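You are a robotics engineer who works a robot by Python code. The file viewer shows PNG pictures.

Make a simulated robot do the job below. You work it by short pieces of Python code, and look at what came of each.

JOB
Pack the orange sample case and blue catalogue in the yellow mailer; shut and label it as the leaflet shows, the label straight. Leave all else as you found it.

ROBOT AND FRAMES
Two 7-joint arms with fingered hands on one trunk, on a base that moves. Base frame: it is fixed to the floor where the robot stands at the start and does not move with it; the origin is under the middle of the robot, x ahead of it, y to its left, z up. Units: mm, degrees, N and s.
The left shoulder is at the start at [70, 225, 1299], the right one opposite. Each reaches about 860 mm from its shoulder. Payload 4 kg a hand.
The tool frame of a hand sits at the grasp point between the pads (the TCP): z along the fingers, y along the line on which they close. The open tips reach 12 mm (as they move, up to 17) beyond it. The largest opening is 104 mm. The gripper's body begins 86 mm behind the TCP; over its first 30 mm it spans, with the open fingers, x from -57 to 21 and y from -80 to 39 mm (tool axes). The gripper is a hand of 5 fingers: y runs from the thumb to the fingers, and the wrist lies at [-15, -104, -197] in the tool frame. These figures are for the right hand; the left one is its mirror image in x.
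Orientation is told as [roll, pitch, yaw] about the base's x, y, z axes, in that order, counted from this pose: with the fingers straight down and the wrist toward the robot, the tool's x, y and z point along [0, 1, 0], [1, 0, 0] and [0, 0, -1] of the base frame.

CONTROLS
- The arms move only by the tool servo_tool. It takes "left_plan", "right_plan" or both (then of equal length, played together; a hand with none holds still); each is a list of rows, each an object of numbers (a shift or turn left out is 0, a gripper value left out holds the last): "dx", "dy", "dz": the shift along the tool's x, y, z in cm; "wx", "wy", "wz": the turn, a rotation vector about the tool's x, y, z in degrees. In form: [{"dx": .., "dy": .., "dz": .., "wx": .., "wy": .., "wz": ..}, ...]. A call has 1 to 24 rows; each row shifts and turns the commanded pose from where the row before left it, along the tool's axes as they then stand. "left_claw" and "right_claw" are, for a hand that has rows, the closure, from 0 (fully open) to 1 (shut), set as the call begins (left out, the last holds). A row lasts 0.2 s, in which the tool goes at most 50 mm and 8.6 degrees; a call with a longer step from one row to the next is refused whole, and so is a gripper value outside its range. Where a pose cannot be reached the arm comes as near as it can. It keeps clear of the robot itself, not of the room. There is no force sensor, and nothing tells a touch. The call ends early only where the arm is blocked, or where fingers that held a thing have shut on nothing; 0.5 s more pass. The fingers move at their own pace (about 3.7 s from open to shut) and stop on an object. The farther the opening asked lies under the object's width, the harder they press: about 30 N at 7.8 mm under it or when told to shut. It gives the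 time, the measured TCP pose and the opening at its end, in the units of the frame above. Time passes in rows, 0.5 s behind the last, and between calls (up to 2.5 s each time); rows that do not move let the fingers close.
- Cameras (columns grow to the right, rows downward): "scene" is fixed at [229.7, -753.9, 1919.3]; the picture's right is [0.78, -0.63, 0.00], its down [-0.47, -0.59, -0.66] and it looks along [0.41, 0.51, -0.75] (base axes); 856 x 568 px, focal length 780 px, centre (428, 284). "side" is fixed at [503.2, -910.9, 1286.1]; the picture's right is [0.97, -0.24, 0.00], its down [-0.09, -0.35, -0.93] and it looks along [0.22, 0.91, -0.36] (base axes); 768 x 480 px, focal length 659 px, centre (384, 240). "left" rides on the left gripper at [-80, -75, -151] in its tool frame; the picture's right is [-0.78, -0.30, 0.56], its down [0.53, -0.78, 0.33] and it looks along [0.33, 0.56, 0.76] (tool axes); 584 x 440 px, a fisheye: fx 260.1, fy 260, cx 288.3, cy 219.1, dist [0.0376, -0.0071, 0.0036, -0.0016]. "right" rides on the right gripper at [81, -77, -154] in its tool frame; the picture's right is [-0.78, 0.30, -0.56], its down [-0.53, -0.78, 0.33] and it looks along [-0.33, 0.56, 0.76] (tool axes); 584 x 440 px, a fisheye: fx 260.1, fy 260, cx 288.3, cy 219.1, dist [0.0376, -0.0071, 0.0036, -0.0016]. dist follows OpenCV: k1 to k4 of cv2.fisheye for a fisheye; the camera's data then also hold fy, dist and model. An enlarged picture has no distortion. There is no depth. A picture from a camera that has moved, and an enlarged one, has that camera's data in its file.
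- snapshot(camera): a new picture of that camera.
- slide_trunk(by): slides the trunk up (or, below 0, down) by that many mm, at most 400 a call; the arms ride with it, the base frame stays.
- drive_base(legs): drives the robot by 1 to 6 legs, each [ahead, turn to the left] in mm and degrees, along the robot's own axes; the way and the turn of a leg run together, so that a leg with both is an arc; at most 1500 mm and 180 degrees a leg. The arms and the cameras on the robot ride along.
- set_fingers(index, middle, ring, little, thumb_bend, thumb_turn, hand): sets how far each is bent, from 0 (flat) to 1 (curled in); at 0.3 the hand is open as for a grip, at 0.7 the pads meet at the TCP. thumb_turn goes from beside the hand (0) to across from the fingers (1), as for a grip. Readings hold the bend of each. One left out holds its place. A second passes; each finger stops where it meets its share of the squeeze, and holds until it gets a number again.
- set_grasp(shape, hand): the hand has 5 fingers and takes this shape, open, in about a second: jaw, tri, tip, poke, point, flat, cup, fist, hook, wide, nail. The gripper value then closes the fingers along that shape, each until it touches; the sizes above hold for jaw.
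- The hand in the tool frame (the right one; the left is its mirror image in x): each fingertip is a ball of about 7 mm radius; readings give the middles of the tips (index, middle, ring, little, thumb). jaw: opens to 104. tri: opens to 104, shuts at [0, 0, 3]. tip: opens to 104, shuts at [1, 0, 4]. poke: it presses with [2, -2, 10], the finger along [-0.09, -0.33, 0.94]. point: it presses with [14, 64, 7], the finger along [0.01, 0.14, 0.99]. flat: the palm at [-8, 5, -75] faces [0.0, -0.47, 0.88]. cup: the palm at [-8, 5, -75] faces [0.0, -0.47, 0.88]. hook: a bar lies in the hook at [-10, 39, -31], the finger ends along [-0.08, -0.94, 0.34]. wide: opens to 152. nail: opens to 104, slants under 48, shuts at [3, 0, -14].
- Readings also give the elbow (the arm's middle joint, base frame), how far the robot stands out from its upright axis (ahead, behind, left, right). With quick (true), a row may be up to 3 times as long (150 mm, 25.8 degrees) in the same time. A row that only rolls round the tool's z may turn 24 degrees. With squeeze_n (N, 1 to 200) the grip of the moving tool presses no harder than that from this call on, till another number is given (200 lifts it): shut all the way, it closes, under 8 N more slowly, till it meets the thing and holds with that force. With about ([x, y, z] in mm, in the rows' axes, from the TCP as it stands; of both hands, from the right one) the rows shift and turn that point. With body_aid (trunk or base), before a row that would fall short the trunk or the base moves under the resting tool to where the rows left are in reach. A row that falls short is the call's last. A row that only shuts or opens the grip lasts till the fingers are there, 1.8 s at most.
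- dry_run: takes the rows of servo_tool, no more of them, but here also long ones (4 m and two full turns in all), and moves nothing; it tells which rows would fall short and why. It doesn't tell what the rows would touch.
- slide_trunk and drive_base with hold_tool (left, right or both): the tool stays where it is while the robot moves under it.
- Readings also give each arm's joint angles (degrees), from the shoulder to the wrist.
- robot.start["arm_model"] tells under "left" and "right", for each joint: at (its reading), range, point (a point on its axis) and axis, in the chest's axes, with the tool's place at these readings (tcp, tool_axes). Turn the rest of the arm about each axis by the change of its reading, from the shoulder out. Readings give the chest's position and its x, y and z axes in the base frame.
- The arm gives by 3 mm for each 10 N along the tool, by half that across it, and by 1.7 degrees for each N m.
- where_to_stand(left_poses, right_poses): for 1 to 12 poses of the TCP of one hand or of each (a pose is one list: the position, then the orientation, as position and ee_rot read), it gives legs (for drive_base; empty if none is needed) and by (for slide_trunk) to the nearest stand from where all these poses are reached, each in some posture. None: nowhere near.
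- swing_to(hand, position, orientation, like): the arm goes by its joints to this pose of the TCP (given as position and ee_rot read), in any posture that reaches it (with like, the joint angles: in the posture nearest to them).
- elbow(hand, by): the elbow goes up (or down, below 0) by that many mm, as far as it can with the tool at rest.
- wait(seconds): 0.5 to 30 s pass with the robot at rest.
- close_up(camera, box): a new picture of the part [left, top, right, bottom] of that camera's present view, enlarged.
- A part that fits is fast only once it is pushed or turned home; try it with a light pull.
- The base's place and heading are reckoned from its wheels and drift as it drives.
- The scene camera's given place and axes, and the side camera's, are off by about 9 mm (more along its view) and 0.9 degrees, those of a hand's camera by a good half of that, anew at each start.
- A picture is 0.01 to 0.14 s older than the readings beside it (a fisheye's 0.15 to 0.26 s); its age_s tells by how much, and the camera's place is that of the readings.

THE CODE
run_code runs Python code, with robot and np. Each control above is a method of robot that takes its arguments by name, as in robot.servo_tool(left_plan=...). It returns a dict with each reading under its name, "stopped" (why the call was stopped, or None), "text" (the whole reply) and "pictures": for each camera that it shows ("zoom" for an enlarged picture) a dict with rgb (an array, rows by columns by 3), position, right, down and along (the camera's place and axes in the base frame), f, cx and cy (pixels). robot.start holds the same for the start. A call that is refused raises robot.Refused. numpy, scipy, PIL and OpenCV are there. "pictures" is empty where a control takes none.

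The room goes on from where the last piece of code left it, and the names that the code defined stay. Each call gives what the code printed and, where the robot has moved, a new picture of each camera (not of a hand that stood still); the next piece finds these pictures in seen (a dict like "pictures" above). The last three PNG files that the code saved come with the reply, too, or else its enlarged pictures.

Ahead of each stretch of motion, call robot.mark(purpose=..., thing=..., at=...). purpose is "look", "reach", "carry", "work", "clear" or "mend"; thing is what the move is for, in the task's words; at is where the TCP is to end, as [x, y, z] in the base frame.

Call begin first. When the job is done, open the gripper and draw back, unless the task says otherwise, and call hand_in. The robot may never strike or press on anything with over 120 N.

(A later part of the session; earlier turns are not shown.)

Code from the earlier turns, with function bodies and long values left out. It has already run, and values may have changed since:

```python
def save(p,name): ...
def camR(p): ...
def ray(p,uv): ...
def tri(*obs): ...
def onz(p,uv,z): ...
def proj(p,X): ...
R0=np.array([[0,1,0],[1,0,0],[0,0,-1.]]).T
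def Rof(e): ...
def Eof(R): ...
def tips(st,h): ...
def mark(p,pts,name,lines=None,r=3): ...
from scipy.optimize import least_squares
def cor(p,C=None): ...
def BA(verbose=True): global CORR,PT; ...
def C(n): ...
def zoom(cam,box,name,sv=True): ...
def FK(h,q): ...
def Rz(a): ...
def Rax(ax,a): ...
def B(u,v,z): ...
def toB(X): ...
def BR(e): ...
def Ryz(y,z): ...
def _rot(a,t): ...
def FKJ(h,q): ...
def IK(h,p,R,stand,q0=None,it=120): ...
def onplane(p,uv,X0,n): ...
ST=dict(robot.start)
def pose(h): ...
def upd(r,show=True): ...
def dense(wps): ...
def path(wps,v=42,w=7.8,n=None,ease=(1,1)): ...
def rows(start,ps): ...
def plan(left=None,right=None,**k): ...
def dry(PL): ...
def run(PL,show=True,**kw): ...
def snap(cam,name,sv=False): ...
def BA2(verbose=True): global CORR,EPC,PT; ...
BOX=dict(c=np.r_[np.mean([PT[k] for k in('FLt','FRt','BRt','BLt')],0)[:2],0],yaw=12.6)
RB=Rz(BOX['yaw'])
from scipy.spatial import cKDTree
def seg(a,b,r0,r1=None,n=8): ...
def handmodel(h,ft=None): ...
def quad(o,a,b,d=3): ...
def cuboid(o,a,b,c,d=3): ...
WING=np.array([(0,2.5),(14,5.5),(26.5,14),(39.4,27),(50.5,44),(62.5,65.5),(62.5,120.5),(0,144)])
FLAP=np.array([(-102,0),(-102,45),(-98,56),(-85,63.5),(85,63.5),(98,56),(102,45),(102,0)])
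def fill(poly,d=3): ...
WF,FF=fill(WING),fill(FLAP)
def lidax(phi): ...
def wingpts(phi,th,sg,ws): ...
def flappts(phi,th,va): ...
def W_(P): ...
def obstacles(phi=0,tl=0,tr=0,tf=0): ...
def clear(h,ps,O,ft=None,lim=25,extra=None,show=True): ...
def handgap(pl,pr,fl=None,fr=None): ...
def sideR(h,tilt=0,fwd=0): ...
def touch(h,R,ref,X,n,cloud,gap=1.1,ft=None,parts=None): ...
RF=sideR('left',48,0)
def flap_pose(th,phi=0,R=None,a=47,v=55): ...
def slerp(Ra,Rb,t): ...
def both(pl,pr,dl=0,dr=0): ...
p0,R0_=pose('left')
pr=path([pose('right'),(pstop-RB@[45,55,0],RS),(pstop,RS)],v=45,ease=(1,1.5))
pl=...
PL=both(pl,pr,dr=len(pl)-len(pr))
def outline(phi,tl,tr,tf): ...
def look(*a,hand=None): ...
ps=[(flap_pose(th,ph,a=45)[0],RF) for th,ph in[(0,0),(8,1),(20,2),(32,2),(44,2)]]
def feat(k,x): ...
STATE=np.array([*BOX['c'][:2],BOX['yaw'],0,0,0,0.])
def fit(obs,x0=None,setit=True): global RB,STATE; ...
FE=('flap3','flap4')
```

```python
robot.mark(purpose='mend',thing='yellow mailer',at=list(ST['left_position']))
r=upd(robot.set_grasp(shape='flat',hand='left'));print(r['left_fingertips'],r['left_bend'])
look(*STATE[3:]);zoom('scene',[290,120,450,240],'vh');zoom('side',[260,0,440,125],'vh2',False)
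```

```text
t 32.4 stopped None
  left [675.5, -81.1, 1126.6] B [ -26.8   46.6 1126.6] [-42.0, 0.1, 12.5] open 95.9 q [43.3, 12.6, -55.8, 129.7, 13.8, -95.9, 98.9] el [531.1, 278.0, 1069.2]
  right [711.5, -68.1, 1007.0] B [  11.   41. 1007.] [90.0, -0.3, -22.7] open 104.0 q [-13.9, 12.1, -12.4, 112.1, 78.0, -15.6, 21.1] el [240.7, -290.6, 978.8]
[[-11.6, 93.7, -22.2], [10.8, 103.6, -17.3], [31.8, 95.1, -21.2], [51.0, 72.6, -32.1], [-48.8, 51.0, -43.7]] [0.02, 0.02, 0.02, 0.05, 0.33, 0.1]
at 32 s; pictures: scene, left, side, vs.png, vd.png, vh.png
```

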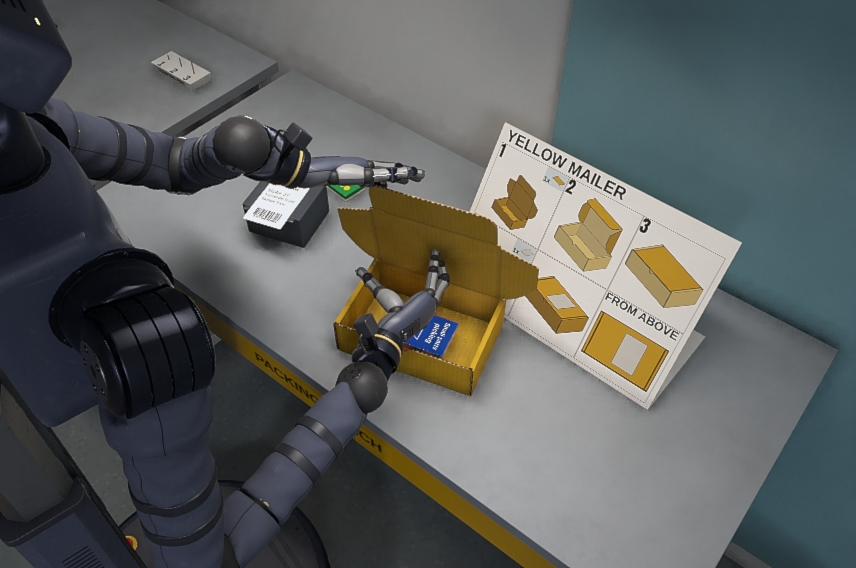

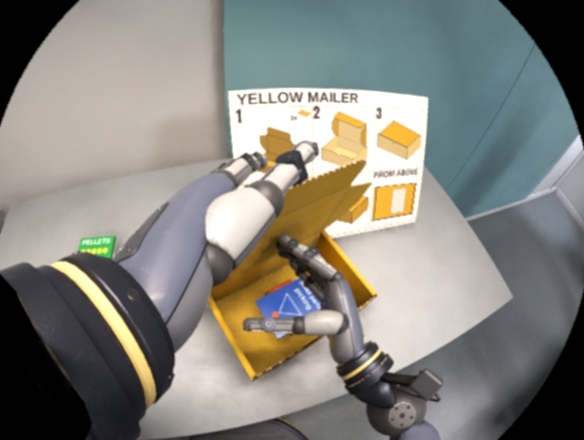

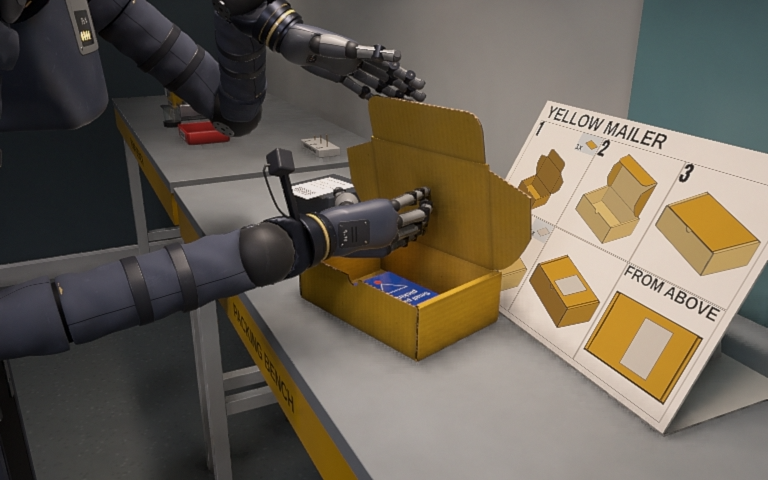

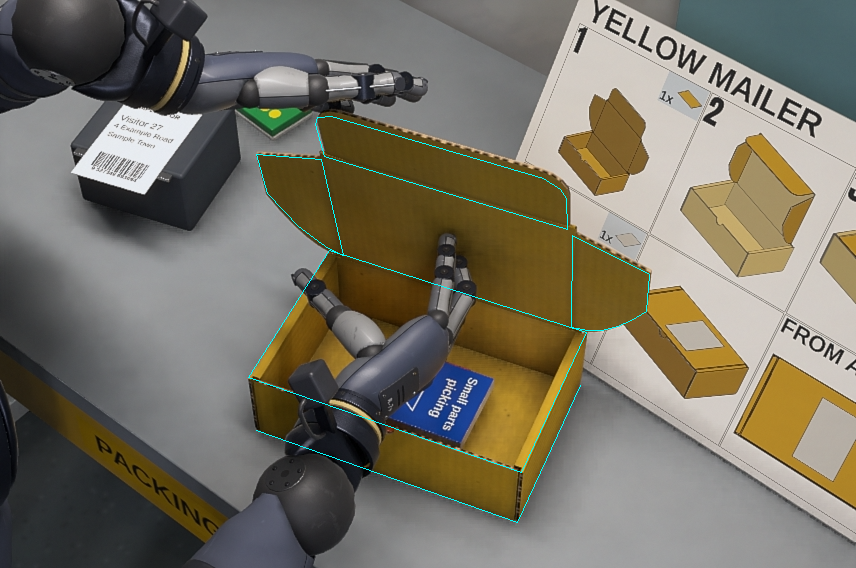

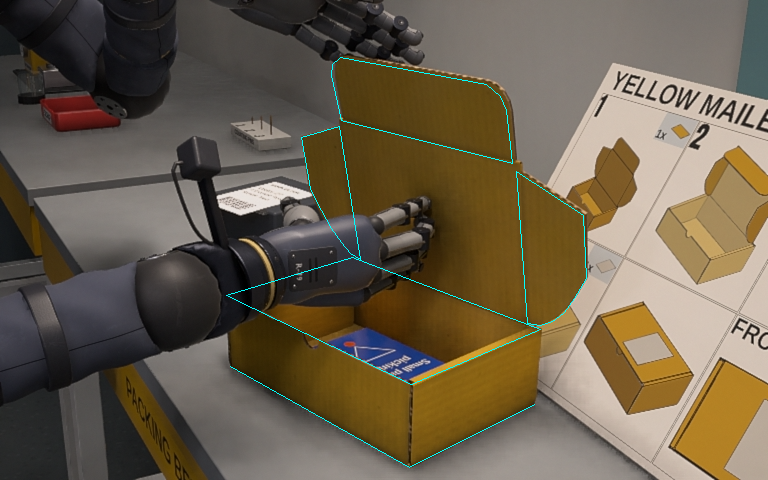

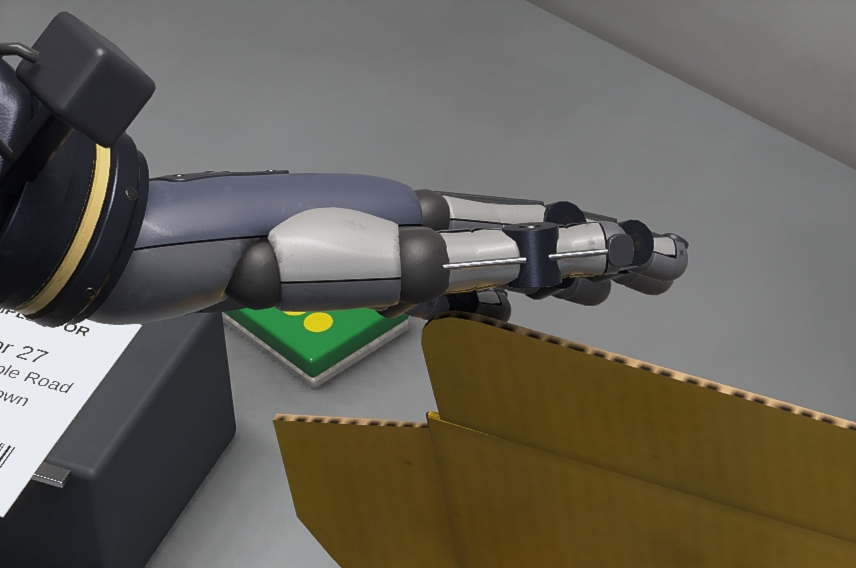

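```python
def setbox(x):
    global RB
    BOX['c']=np.array([x[0],x[1],0.]);BOX['yaw']=x[2];RB=Rz(x[2])
ftF=np.array(ST['left_fingertips']);Rflat=Rof([0,-42,0]);print(Rflat@[0,.745,.667])
ftC=np.array([[6,8,4],[-11,8,4],[-27,9,0],[-42,10,-12],[0,-9,3.]])
def flatR(incl,yaw=-30,roll=8): return Rz(BOX['yaw'])@Rax([0,1,0],incl)@Rz(yaw)@Rax([1,0,0],roll)@Rflat
def flap2(phi,th,incl,yaw=-30,v=50,over=20,a=43):
    R=flatR(incl,yaw);E=W_(flappts(phi,th,[v,63]))[0];f=Rz(BOX['yaw'])@Rax([0,1,0],incl)
    X=E+f[:,0]*over
    return (*touch('left',R,(ftF[1]+ftF[2])/2,X,f[:,2],W_(flappts(phi,th,FF)),ft=ftF),R)
TGT=[682,-92,4];setbox(TGT)
stand=(230,0,0,1299)
hold=(B(-76,-48,900),BR([0,0,0]));print(IK('right',*hold,stand,ST['right_joint angles']))
SEQ=[(8,1,22),(11,6,18),(10,18,8),(8,35,0),(6,55,-6),(5,75,-8),(4,95,-8),(3,110,-8),(3,122,-8)]
for yaw in(-30,-42):
  ps=[]
  for s in SEQ:
    p,nm,cp,d,R=flap2(*s,yaw=yaw);ps.append((p,R));q=IK('left',p,R,stand,ST['left_joint angles'])
    print(s,toB(p),nm,toB(cp),np.round(q[0]),q[2],p+R@[15,-104,-197],clear('left',[(p,R)],obstacles(s[0],0,0,s[1]),show=False,lim=15))
  print(handgap(ps,[hold],fr=ftC))
setbox(STATE)
```

```text
[1. 0. 0.]
(array([ -8.9,  21.5, -26. , 132.6,  -2.9, -81.9,  30. ]), np.float64(2.0559095778218344e-13), array([ 269.7, -337.5,  989.7]), np.float64(11.414672567242945))
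(8, 1, 22) [ -14.8   71.9 1083.1] index [  45.7   25.7 1132.8] [ 56.  30. -76. 137.  11. -83.  69.] [ 546.5  374.7 1137.5] [ 518.3   77.1 1222.6] {'flap': (1.2, 'index', 0)}
(11, 6, 18) [ -27.5   71.9 1075.7] index [  29.3   25.7 1129.5] [ 49.  29. -76. 139.   1. -84.  65.] [ 528.3  369.  1108.2] [ 496.2   75.6 1205.3] {'flap': (1.2, 'index', 0)}
(10, 18, 8) [ -26.    71.9 1062.4] index [  20.6   25.7 1125.3] [ 38.  29. -76. 138. -18. -78.  59.] [ 486.5  369.3 1067.4] [ 477.5   74.2 1164.7] {'flap': (1.2, 'index', 0)}
(8, 35, 0) [ -25.1   71.9 1047.7] index [  12.3   25.7 1116.5] [ 32.  30. -79. 135. -33. -72.  60.] [ 460.5  375.4 1052.3] [ 465.9   73.4 1125.9] {'flap': (1.2, 'index', 0)}
(6, 55, -6) [ -24.6   71.9 1029.2] index [   5.3   25.7 1101.5] [ 29.  31. -82. 131. -45. -67.  64.] [ 442.1  380.2 1044.1] [ 459.1   73.  1088.2] {'flap': (1.2, 'index', 0)}
(5, 75, -8) [ -26.4   71.9 1008.7] index [   0.9   25.7 1082. ] [ 26.  32. -83. 127. -52. -64.  68.] [ 429.8  381.7 1038.5] [ 455.4   72.7 1061.2] {'flap': (1.2, 'index', 0)}
(4, 95, -8) [-24.   71.9 988. ] index [   3.3   25.7 1061.2] [ 25.  32. -83. 123. -55. -62.  71.] [ 423.9  381.9 1035.7] [ 457.8   72.9 1040.4] {'flap': (1.2, 'index', 0)}
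(3, 110, -8) [-17.3  71.9 974.4] little [  21.7   90.  1051.4] [ 25.  32. -83. 121. -57. -60.  74.] [ 423.4  381.4 1035.2] [ 464.5   73.3 1026.9] {'flap': (1.1, 'little', 0)}
(3, 122, -8) [-11.5  71.9 967.3] ring [  39.2   60.  1050.6] [ 25.  32. -83. 119. -57. -59.  75.] [ 424.4  380.9 1035.4] [ 470.3   73.7 1019.8] {'flap': (1.1, 'ring', 0)}
(29.9, 'cam', 'cam', 4)
(8, 1, 22) [ -10.3   83.5 1078.5] index [  45.7   29.7 1132.8] [ 49.  40. -68. 136.  18. -61.  58.] [ 503.4  423.8 1130.5] [ 543.9  125.4 1208.1] {'flap': (1.1, 'index', 0)}
(11, 6, 18) [ -22.8   83.5 1071.4] index [  29.3   29.7 1129.5] [ 46.  41. -71. 138.   9. -61.  59.] [ 494.1  425.2 1121.5] [ 522.8  123.9 1192.9] {'flap': (1.1, 'index', 0)}
(10, 18, 8) [ -20.6   83.5 1059.1] index [  20.6   29.7 1125.3] [ 42.  41. -76. 138.  -9. -57.  61.] [ 477.1  428.3 1107.7] [ 505.8  122.7 1157.7] {'flap': (1.1, 'index', 0)}
(8, 35, 0) [ -19.2   83.5 1045.3] index [  12.3   29.7 1116.5] [ 37.  42. -79. 135. -25. -53.  63.] [ 460.8  429.8 1095.3] [ 494.8  121.9 1123.4] {'flap': (1.1, 'index', 0)}
(6, 55, -6) [ -18.6   83.5 1027.4] index [   5.3   29.7 1101.5] [ 33.  42. -81. 131. -39. -50.  67.] [ 445.5  429.5 1083.8] [ 488.1  121.5 1089.2] {'flap': (1.1, 'index', 0)}
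(5, 75, -8) [ -20.3   83.5 1007.3] index [   0.9   29.7 1082. ] [ 30.  41. -82. 128. -47. -47.  71.] [ 434.   427.9 1075. ] [ 484.3  121.2 1063.4] {'flap': (1.2, 'index', 0)}
(4, 95, -8) [-17.9  83.5 986.9] little [  21.6   93.  1064.1] [ 28.  41. -81. 125. -51. -45.  74.] [ 426.9  425.5 1068.8] [ 486.7  121.4 1043.1] {'flap': (1.1, 'little', 0)}
(3, 110, -8) [-11.8  83.5 977.4] little [  30.    93.  1054.9] [ 28.  40. -81. 122. -53. -44.  76.] [ 425.7  423.7 1066.6] [ 492.8  121.8 1033.6] {'flap': (1.1, 'little', 0)}
(3, 122, -8) [ -6.2  83.5 971.3] little [  39.2   93.  1050.6] [ 28.  40. -80. 121. -54. -43.  77.] [ 425.5  422.2 1065.2] [ 498.4  122.2 1027.4] {'flap': (1.2, 'little', 0)}
(56.6, 'thenar', 'cam', 5)
at 32 s; pictures: none, as the robot has not moved
```

```python
TGT=[697,-100,6]
def holdR(): return Rz(BOX['yaw'])@Rax([1,0,0],18)@R0
def flatR(incl,yaw=-22,roll=4): return Rz(BOX['yaw'])@Rax([0,1,0],incl)@Rz(yaw)@Rax([1,0,0],roll)@Rflat
setbox(TGT);holdT=(B(-76,-34,900),holdR());print(toB(holdT[0]+holdT[1]@[-15,-104,-197]))
ps=[]
for s in SEQ:
    p,nm,cp,d,R=flap2(*s,yaw=-22,over=22,v=45);ps.append((p,R));q=IK('left',p,R,stand,ST['left_joint angles']);print(s,toB(p),nm,toB(cp),np.round(q[0]))
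print(handgap(ps,[holdT],fr=ftC),clear('right',[holdT],{'sw':cKDTree(W_(cuboid([-77,-119,851],[154,0,0],[0,10,0],[0,0,72])))},ft=ftC,show=False))
hov=(ps[0][0]+[0,0,32],ps[0][1]);OT=obstacles(5,0,0,0);clear('left',[hov],OT)
setbox(STATE);O1=obstacles(9,0,0,0)
p0,R0_=pose('left');pl=path([(p0,R0_),(p0+[0,0,18],slerp(R0_,hov[1],.15)),hov],ease=(.7,1))
p0,R0_=pose('right');Rh=holdR()
pr=path([(p0,R0_),(B(-40,5,1005),slerp(R0_,Rh,.45)),(B(-76,-34,955),Rh),(B(-76,-34,900),Rh)],w=8.3)
PL=both(pl,pr);clear('left',pl[1:],O1);O2=dict(O1);O2.pop('walls');clear('right',pr,O2);clear('right',pr[:-3],O1);print(handgap(PL['left'],PL['right']));dry(PL);
```

```text
[-180.  -109.1 1082.7]
(8, 1, 22) [ -17.5   53.4 1083.5] little [  45.7   85.  1132.8] [ 64.  20. -83. 130.  10. -95.  82.]
(11, 6, 18) [ -30.2   53.4 1075.9] little [  29.3   85.  1129.5] [ 46.  16. -75. 132.  -6. -97.  67.]
(10, 18, 8) [ -28.7   53.4 1062.2] little [  20.6   85.  1125.3] [ 27.  14. -69. 131. -28. -85.  52.]
(8, 35, 0) [ -27.7   53.4 1047.1] little [  12.3   85.  1116.5] [ 23.  17. -73. 128. -41. -78.  56.]
(6, 55, -6) [ -27.2   53.4 1028.3] little [   5.3   85.  1101.5] [ 22.  19. -76. 124. -51. -73.  63.]
(5, 75, -8) [ -28.9   53.4 1007.7] little [   0.9   85.  1082. ] [ 20.  20. -78. 120. -57. -71.  67.]
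(4, 95, -8) [-26.7  53.4 988.7] little [   9.7   84.  1062.2] [ 20.  20. -79. 117. -58. -69.  71.]
(3, 110, -8) [-20.2  53.4 976.1] little [  18.9   84.  1050.2] [ 21.  21. -80. 115. -59. -68.  74.]
(3, 122, -8) [-14.4  53.4 968.9] ring [  41.6   57.  1052.4] [ 21.  21. -80. 113. -59. -68.  75.]
(29.8, 'cam', 'cam', 3) {'sw': (11.8, 'little', 0)}
left {}
left {'flap': (21.4, 'little', 0)}
right {'lid': (8.3, 'index', 0)}
right {'lid': (8.3, 'index', 0)}
(113.0, 'thumb', 'cam', 10)
13 rows; every row is in reach
left fingertips at the last pose, as now bent (base frame): [[749.0, -76.0, 1172.0], [765.0, -58.0, 1169.0], [762.0, -33.0, 1169.0], [743.0, -8.0, 1168.0], [694.0, -95.0, 1178.0]]
right fingertips at the last pose, as now bent (base frame): [[720.0, -140.0, 899.0], [726.0, -154.0, 892.0], [734.0, -169.0, 890.0], [742.0, -188.0, 903.0], [618.0, -202.0, 897.0]]
at 32 s; pictures: scene, side
```

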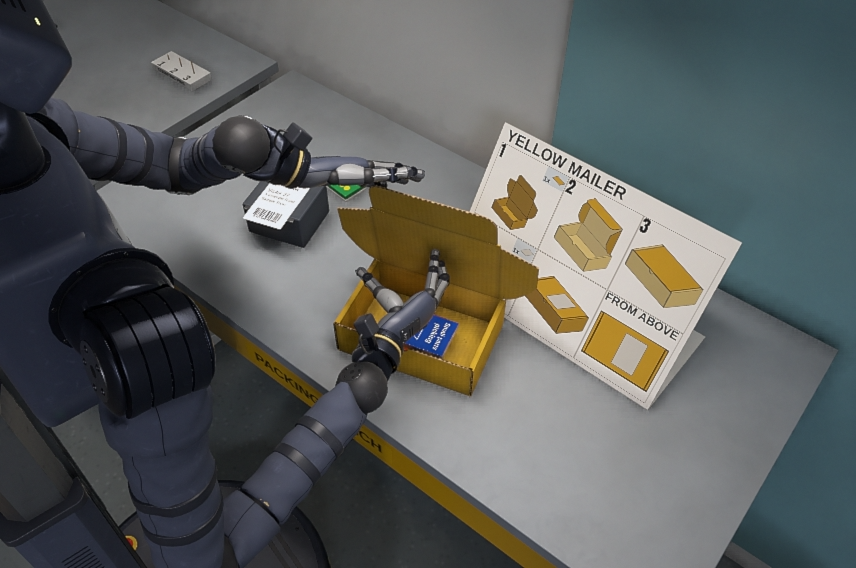

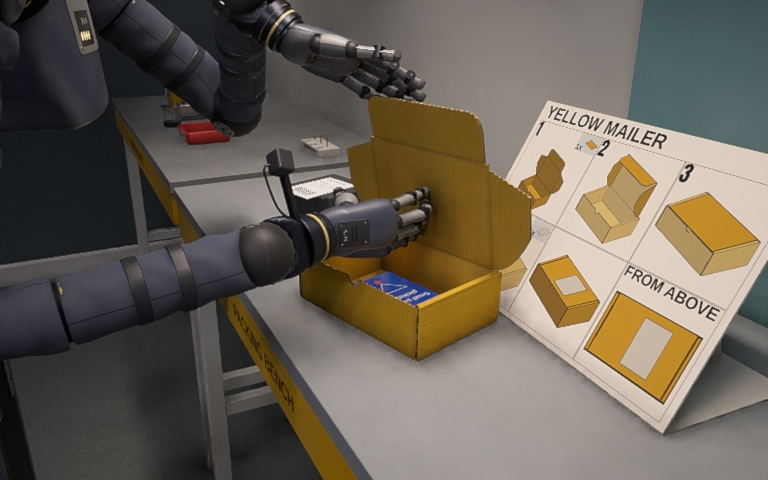

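```python
pr=path([(p0,R0_),(B(-40,5,1005),slerp(R0_,Rh,.45)),(B(-76,-34,955),Rh),(B(-76,-34,902),Rh)],w=8.3)
PL=both(pl,pr)
robot.mark(purpose='reach',thing='front wall of the yellow mailer',at=pr[-1][0].tolist())
run(PL,right_claw=0.7)
r=upd(robot.servo_tool(right_plan=[{'dx':0}],right_claw=1.0,squeeze_n=25));print(r['right_fingertips'])
look(*STATE[3:]);zoom('right',[200,150,400,370],'vr')
```

```text
t 35.7 stopped None
  left [674.2, -47.2, 1115.1] B [ -11.8   77.1 1115.1] [-4.6, -21.6, -14.1] open 0.0 q [62.3, 18.5, -75.6, 131.8, 12.7, -99.4, 76.5] el [585.7, 309.8, 1154.0]
  right [671.0, -174.1, 901.3] B [-75.  -33.1 901.3] [18.2, 0.2, 28.7] open 30.6 q [9.1, 44.8, -26.5, 112.4, 57.2, -58.0, 8.4] el [350.2, -452.7, 1062.5]
  err left [ 0.1  1.6 -0.4]
  err right [ 0.5  1.3 -0.7]
t 37.8 stopped None
  left [674.1, -47.3, 1115.2] B [ -12.    77.  1115.2] [-4.5, -21.6, -14.1] open 0.0 q [62.3, 18.5, -75.6, 131.8, 12.7, -99.4, 76.5] el [585.7, 309.8, 1154.0]
  right [671.0, -174.2, 901.4] B [-75.  -33.1 901.4] [18.2, 0.3, 28.9] open 0.2 q [9.0, 44.8, -26.4, 112.4, 57.3, -57.9, 8.3] el [350.2, -452.7, 1062.5]
[[5.8, 4.2, 3.4], [-10.1, 3.6, 2.5], [-26.3, 2.4, -0.3], [-42.7, 1.4, -11.8], [1.5, -8.1, 3.5]]
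at 38 s; pictures: scene, right, left, side, vs.png, vd.png, vr.png
```

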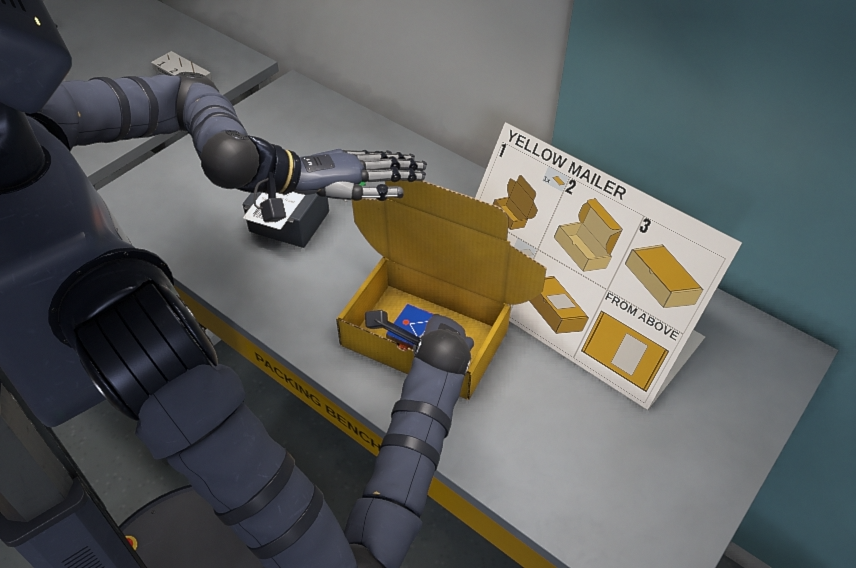

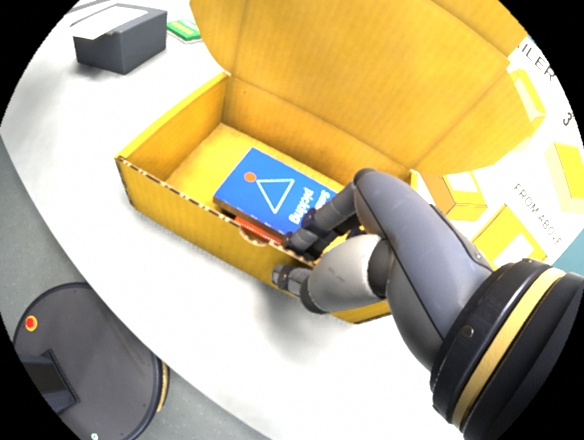

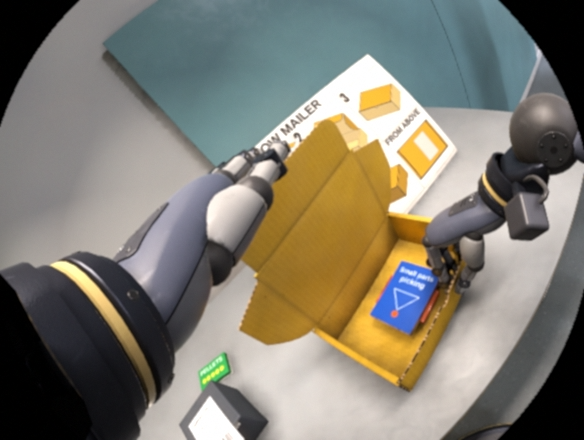

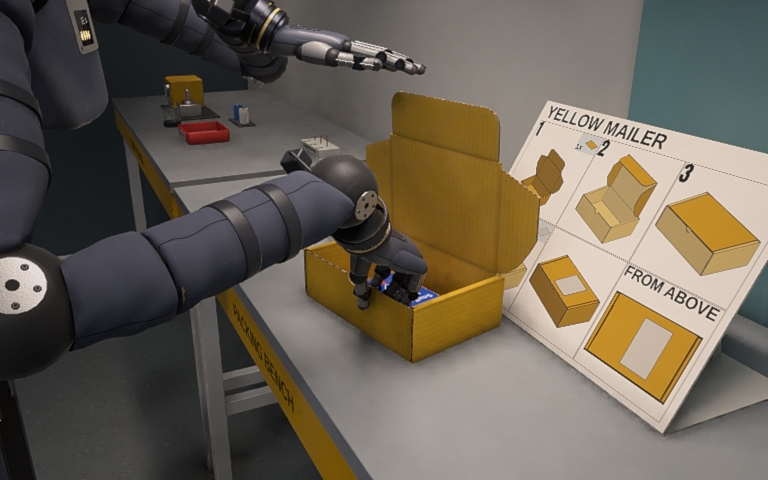

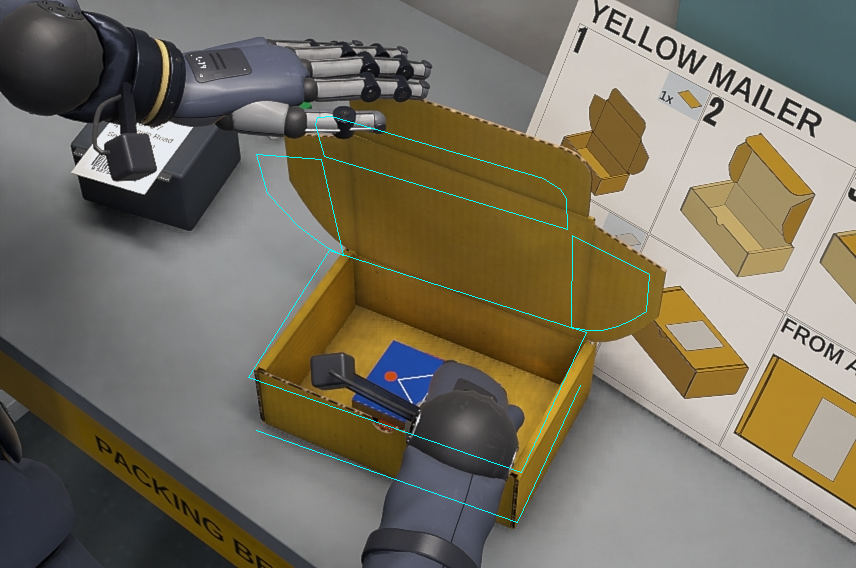

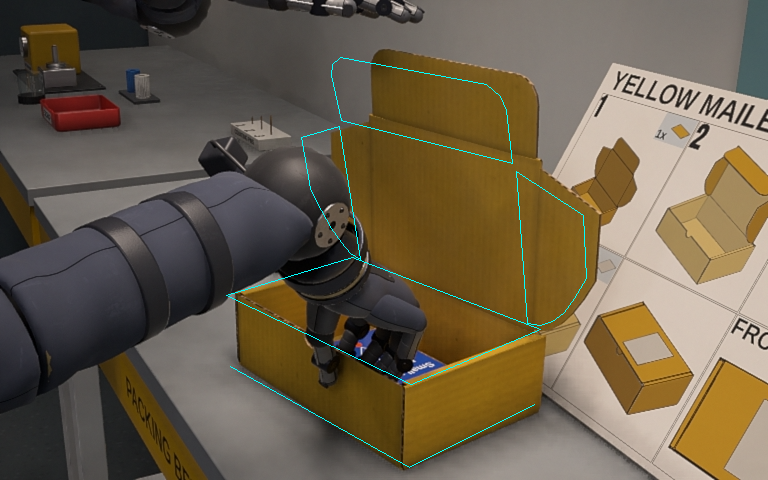

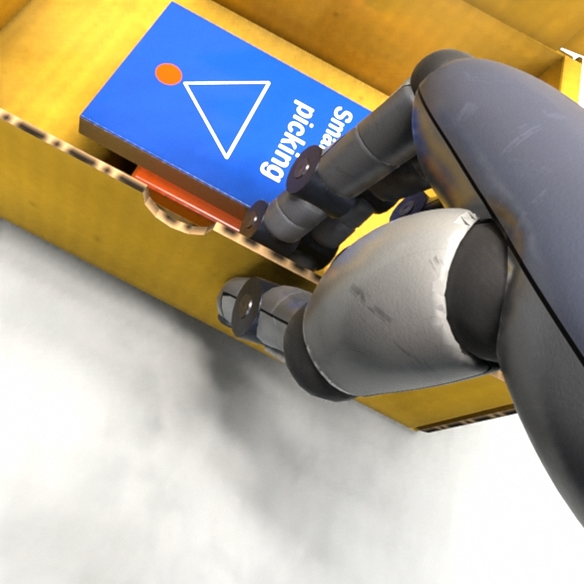

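```python
fit([('FLt','vs',255,368),('FRt','vs',517,476),('FRb','vs',514,527),('BRt','vs',594,344),('FRt','vd',405,386),('FRb','vd',404,468),('BRt','vd',546,334),('FLb','vd',238,361),('lidTR','vd',540,159),('lidTL','vd',370,114),('wingL','vd',331,132),('wingR','vd',602,213),('wingR','vs',666,272),(FE,'vd',440,60),(FE,'vd',500,69),(FE,'vs',520,137)])
p0,R0_=pose('right');pb=toB(p0);Rb=RB.T@R0_;print(pb)
cur=STATE.copy();setbox(TGT);p1=B(*pb);R1=RB@Rb
robot.mark(purpose='mend',thing='yellow mailer',at=p1.tolist())
PL=plan(right=[(p1,R1)],v=18,w=5);print(handgap([pose('left')],PL['right']))
run(PL);STATE[:3]=TGT
look(*STATE[3:])
```

```text
state [ 726.  -113.1   24.4    2.8    0.7   -0.4    2.6] res [0.4 1.4 0.8 2.8 0.8 1.1 0.7 2.7 0.3 0.3 0.8 1.3 1.9 0.5 2.4 0.7]
[-75.3 -32.9 901.4]
(116.7, 'cam', 'cam', 4)
t 39.3 stopped None
  left [674.1, -47.2, 1115.2] B [ -17.3   54.9 1115.2] [-4.5, -21.6, -14.1] open 0.0 q [62.3, 18.5, -75.6, 131.8, 12.7, -99.4, 76.5] el [585.7, 309.8, 1154.0]
  right [626.0, -140.1, 900.1] B [-74.8 -32.5 900.1] [18.2, 0.0, 10.4] open 0.2 q [-4.5, 37.4, -24.0, 127.0, 27.5, -62.4, 35.8] el [292.8, -419.6, 1030.1]
  err right [ 0.5  0.5 -1.3]
at 39 s; pictures: scene, right, side, vs.png, vd.png
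```

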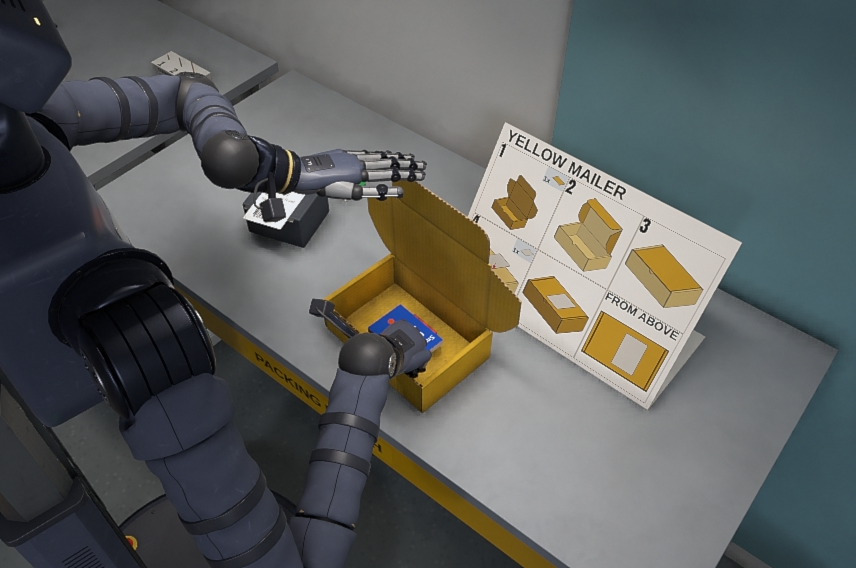

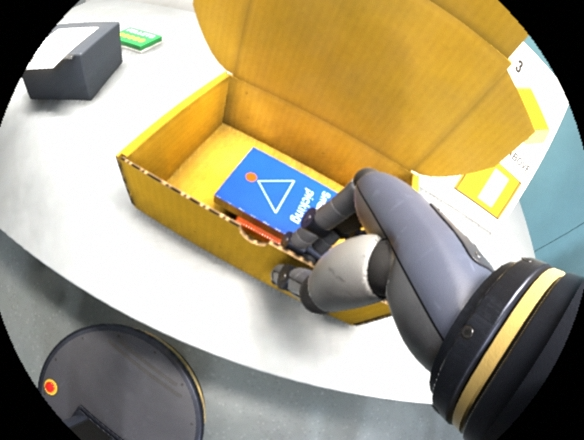

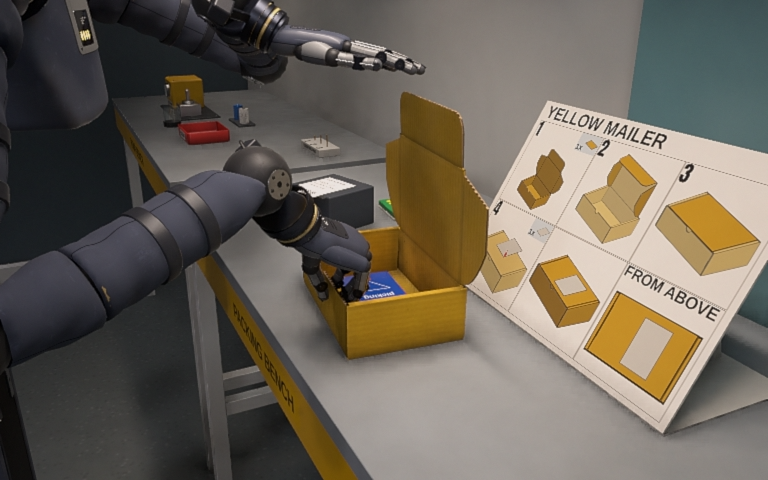

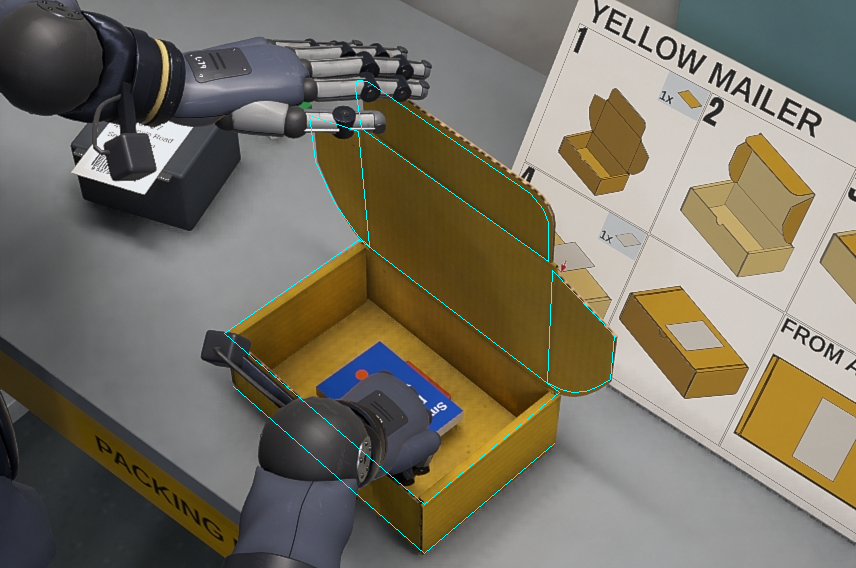

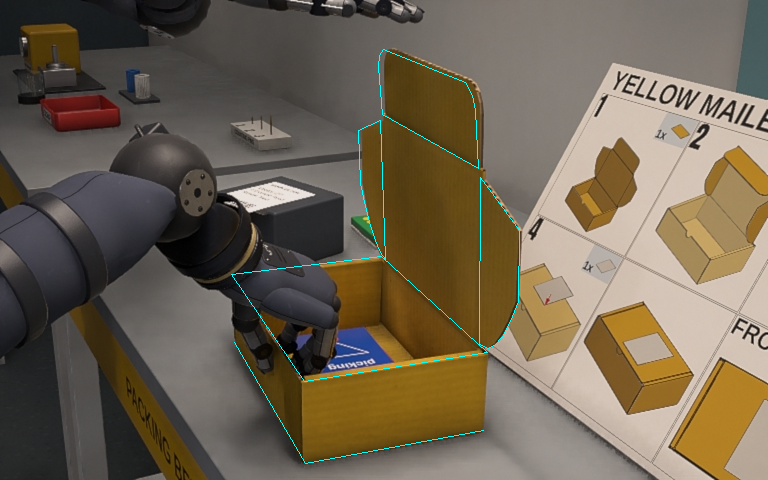

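```python
STATE[3:]=[2,0,0,1.5]
def fl(phi,th,incl,dz=0,over=24):
    p,nm,cp,d,R=flap2(phi,th,incl,yaw=-22,over=over,v=40);return (p-[0,0,dz],R)
robot.mark(purpose='work',thing='front flap of the yellow mailer',at=fl(3,122,-8)[0].tolist())
a=fl(2,1.5,22)
pl=path([pose('left'),(a[0]+[2,0,4],a[1])],v=25,ease=(1,.5))+[fl(5,2,22,1),fl(9,5,19,2),fl(10,11,13,2),fl(10,19,7,3),fl(9,29,2,3),fl(8,40,-2,3)]
p0,R0_=pose('right');PL=both(pl,[(p0-[0,0,1.5],R0_),(p0-[0,0,3],R0_)]);print(handgap(PL['left'],PL['right']))
run(PL);print(ST['left_fingertips'])
look(8,0,0,40)
```

```text
(27.9, 'cam', 'cam', 8)
t 41.6 stopped None
  left [664.4, -53.5, 1043.0] B [ -27.6   49.7 1043. ] [6.9, -44.6, -20.8] open 0.0 q [54.3, 18.3, -102.1, 125.7, -32.9, -95.8, 83.5] el [558.0, 308.7, 1110.7]
  right [626.3, -140.0, 900.5] B [-74.5 -32.4 900.5] [18.3, -0.2, 10.6] open 0.2 q [-4.7, 37.5, -24.0, 126.7, 27.6, -61.9, 35.5] el [293.2, -420.6, 1030.5]
  err left [-0.6  1.2  4.9]
  err right [0.3 0.1 3.4]
[[-11.3, 99.0, -27.8], [11.2, 107.4, -21.2], [32.8, 98.8, -25.9], [54.4, 76.6, -40.1], [-40.4, 56.8, -47.1]]
at 42 s; pictures: scene, left, side, vs.png, vd.png
```

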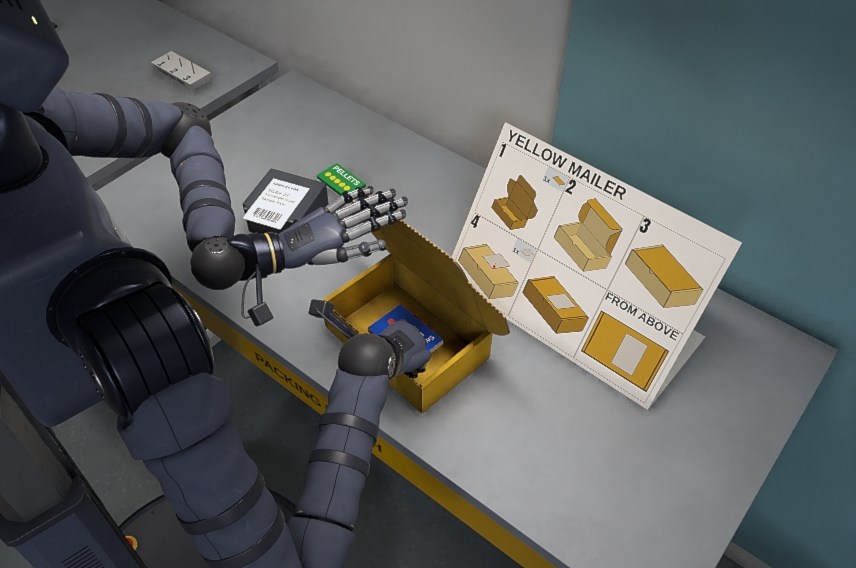

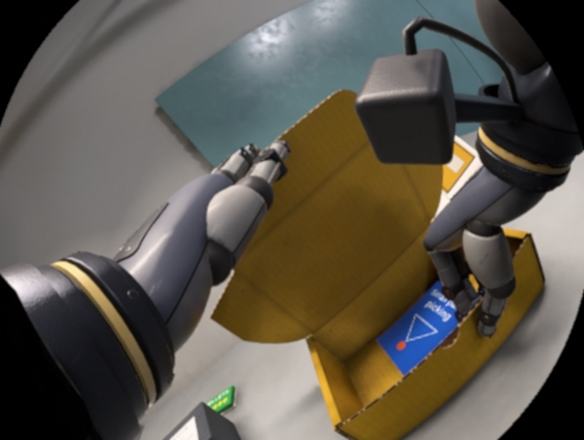

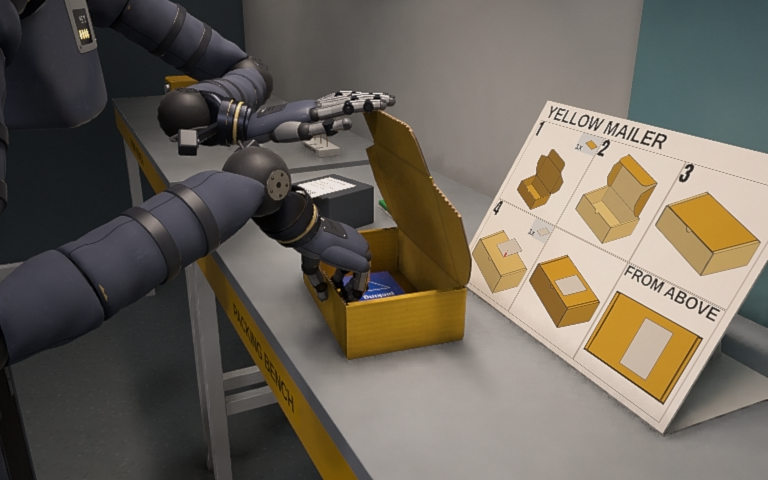

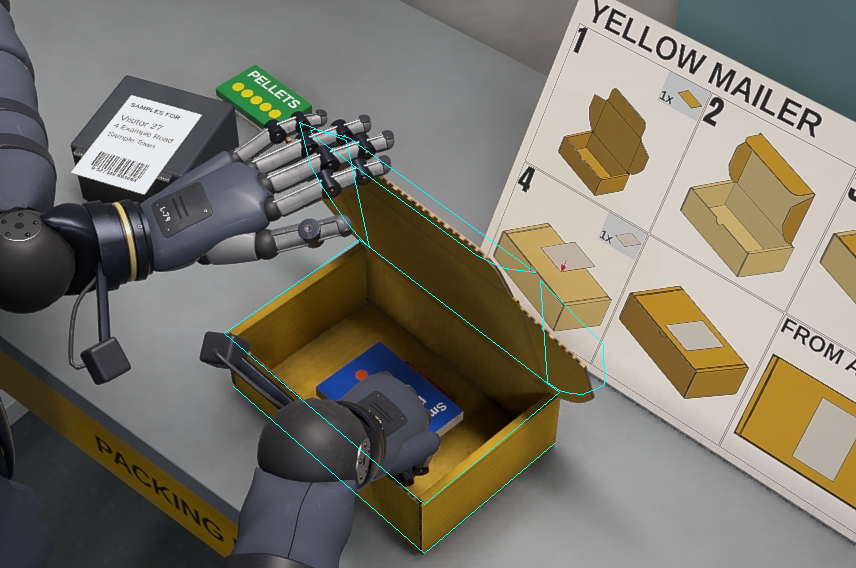

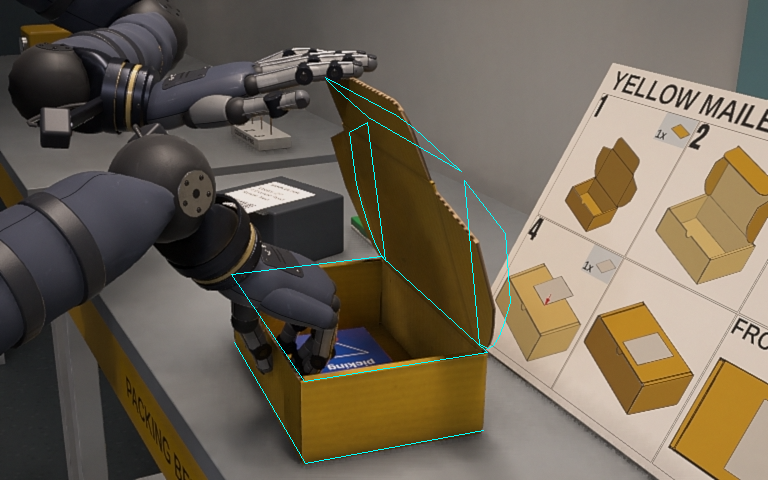

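```python
ftF=np.array(ST['left_fingertips']);print(ST['left_bend'],toB(tips(ST,'left')))
fit([('FRt','vs',422,503),('FRb','vs',424,553),('BRt','vs',559,395),('FRt','vd',304,380),('FRb','vd',307,463),('BRt','vd',486,352),('BLt','vs',361,240),('lidTR','vd',432,179),('wingL','vd',331,139),('wingR','vd',479,241),(FE,'vd',375,87),(FE,'vs',440,215)])
zoom('side',[330,75,470,200],'w1');zoom('left',[200,70,400,220],'w2');zoom('scene',[350,170,480,290],'w3')
mark(C('w1'),tips(ST,'left'),'w1.png',outline(*STATE[3:]));print(flappts(STATE[3],STATE[6],[40,63]))
```

```text
[0.0, 0.0, 0.0, 0.0, 0.7, 0.0] [[  12.3   13.2 1131.2]
 [  30.5   29.9 1134.4]
 [  29.9   53.6 1133.5]
 [  14.3   83.6 1129.8]
 [ -38.4    3.8 1112.7]]
state [ 697.3 -100.4    5.7   17.9    0.1   -0.9    1. ] res [1.1 1.2 2.  1.  2.  1.1 0.8 2.8 1.1 1.2 0.5 0.4]
[[  10.1   40.  1123.9]]
at 42 s; pictures: w2.png, w3.png, w1.png
```

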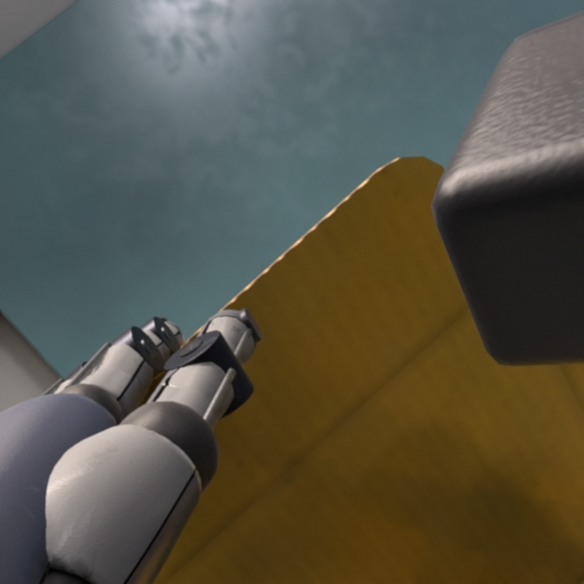

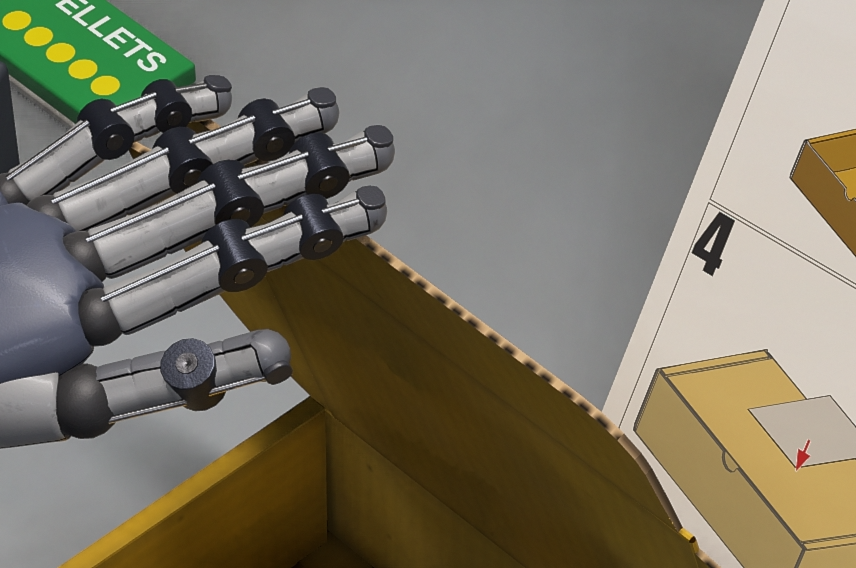

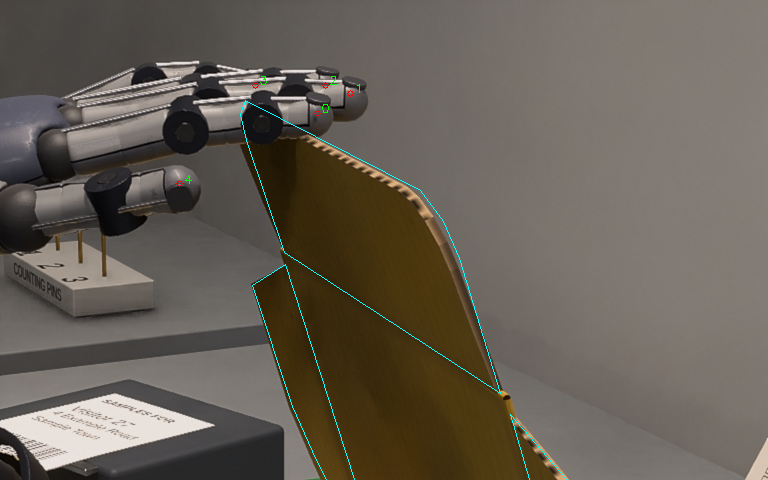

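```python
def fl(phi,th,incl,dz=0,over=24):
    p,nm,cp,d,R=flap2(phi,th,incl,yaw=-22,over=over,v=42);return (p-[0,0,dz],R)
print(toB(pose('left')[0]),toB(fl(18,4,-2)[0]))
pl=[fl(16,9,-3,1.5),fl(13,19,-4,3),fl(10.5,30,-5,3),fl(9,42,-6,3),fl(8,55,-6,2)]
print([toB(p) for p,_ in pl],handgap(pl,[pose('right')]))
run({'left':pl});print(ST['left_fingertips'])
look(8,0,0,55)
```

```text
[ -28.1   50.  1043. ] [ -29.2   50.  1045.1]
[array([ -25.8,   50. , 1043.2]), array([ -23.6,   50. , 1039.3]), array([ -23.3,   50. , 1034.5]), array([ -26.1,   50. , 1026.4]), array([ -30.7,   50. , 1016.6])] (27.0, 'cam', 'cam', 1)
t 43.1 stopped None
  left [659.8, -54.1, 1014.6] B [ -32.7   49.8 1014.6] [8.7, -47.4, -22.2] open 0.0 q [52.2, 18.1, -106.7, 121.5, -39.8, -94.8, 87.1] el [550.9, 307.7, 1101.2]
  right [626.0, -140.0, 900.4] B [-74.8 -32.3 900.4] [18.1, 0.0, 10.1] open 0.2 q [-4.7, 37.3, -23.9, 126.9, 27.2, -62.5, 36.0] el [296.4, -419.6, 1032.5]
  err left [-2.  -0.4 -2. ]
[[-12.7, 94.6, -20.7], [10.7, 105.6, -17.3], [32.7, 94.5, -21.0], [56.0, 72.7, -32.3], [-40.4, 56.8, -47.1]]
at 43 s; pictures: scene, left, side, vs.png, vd.png
```

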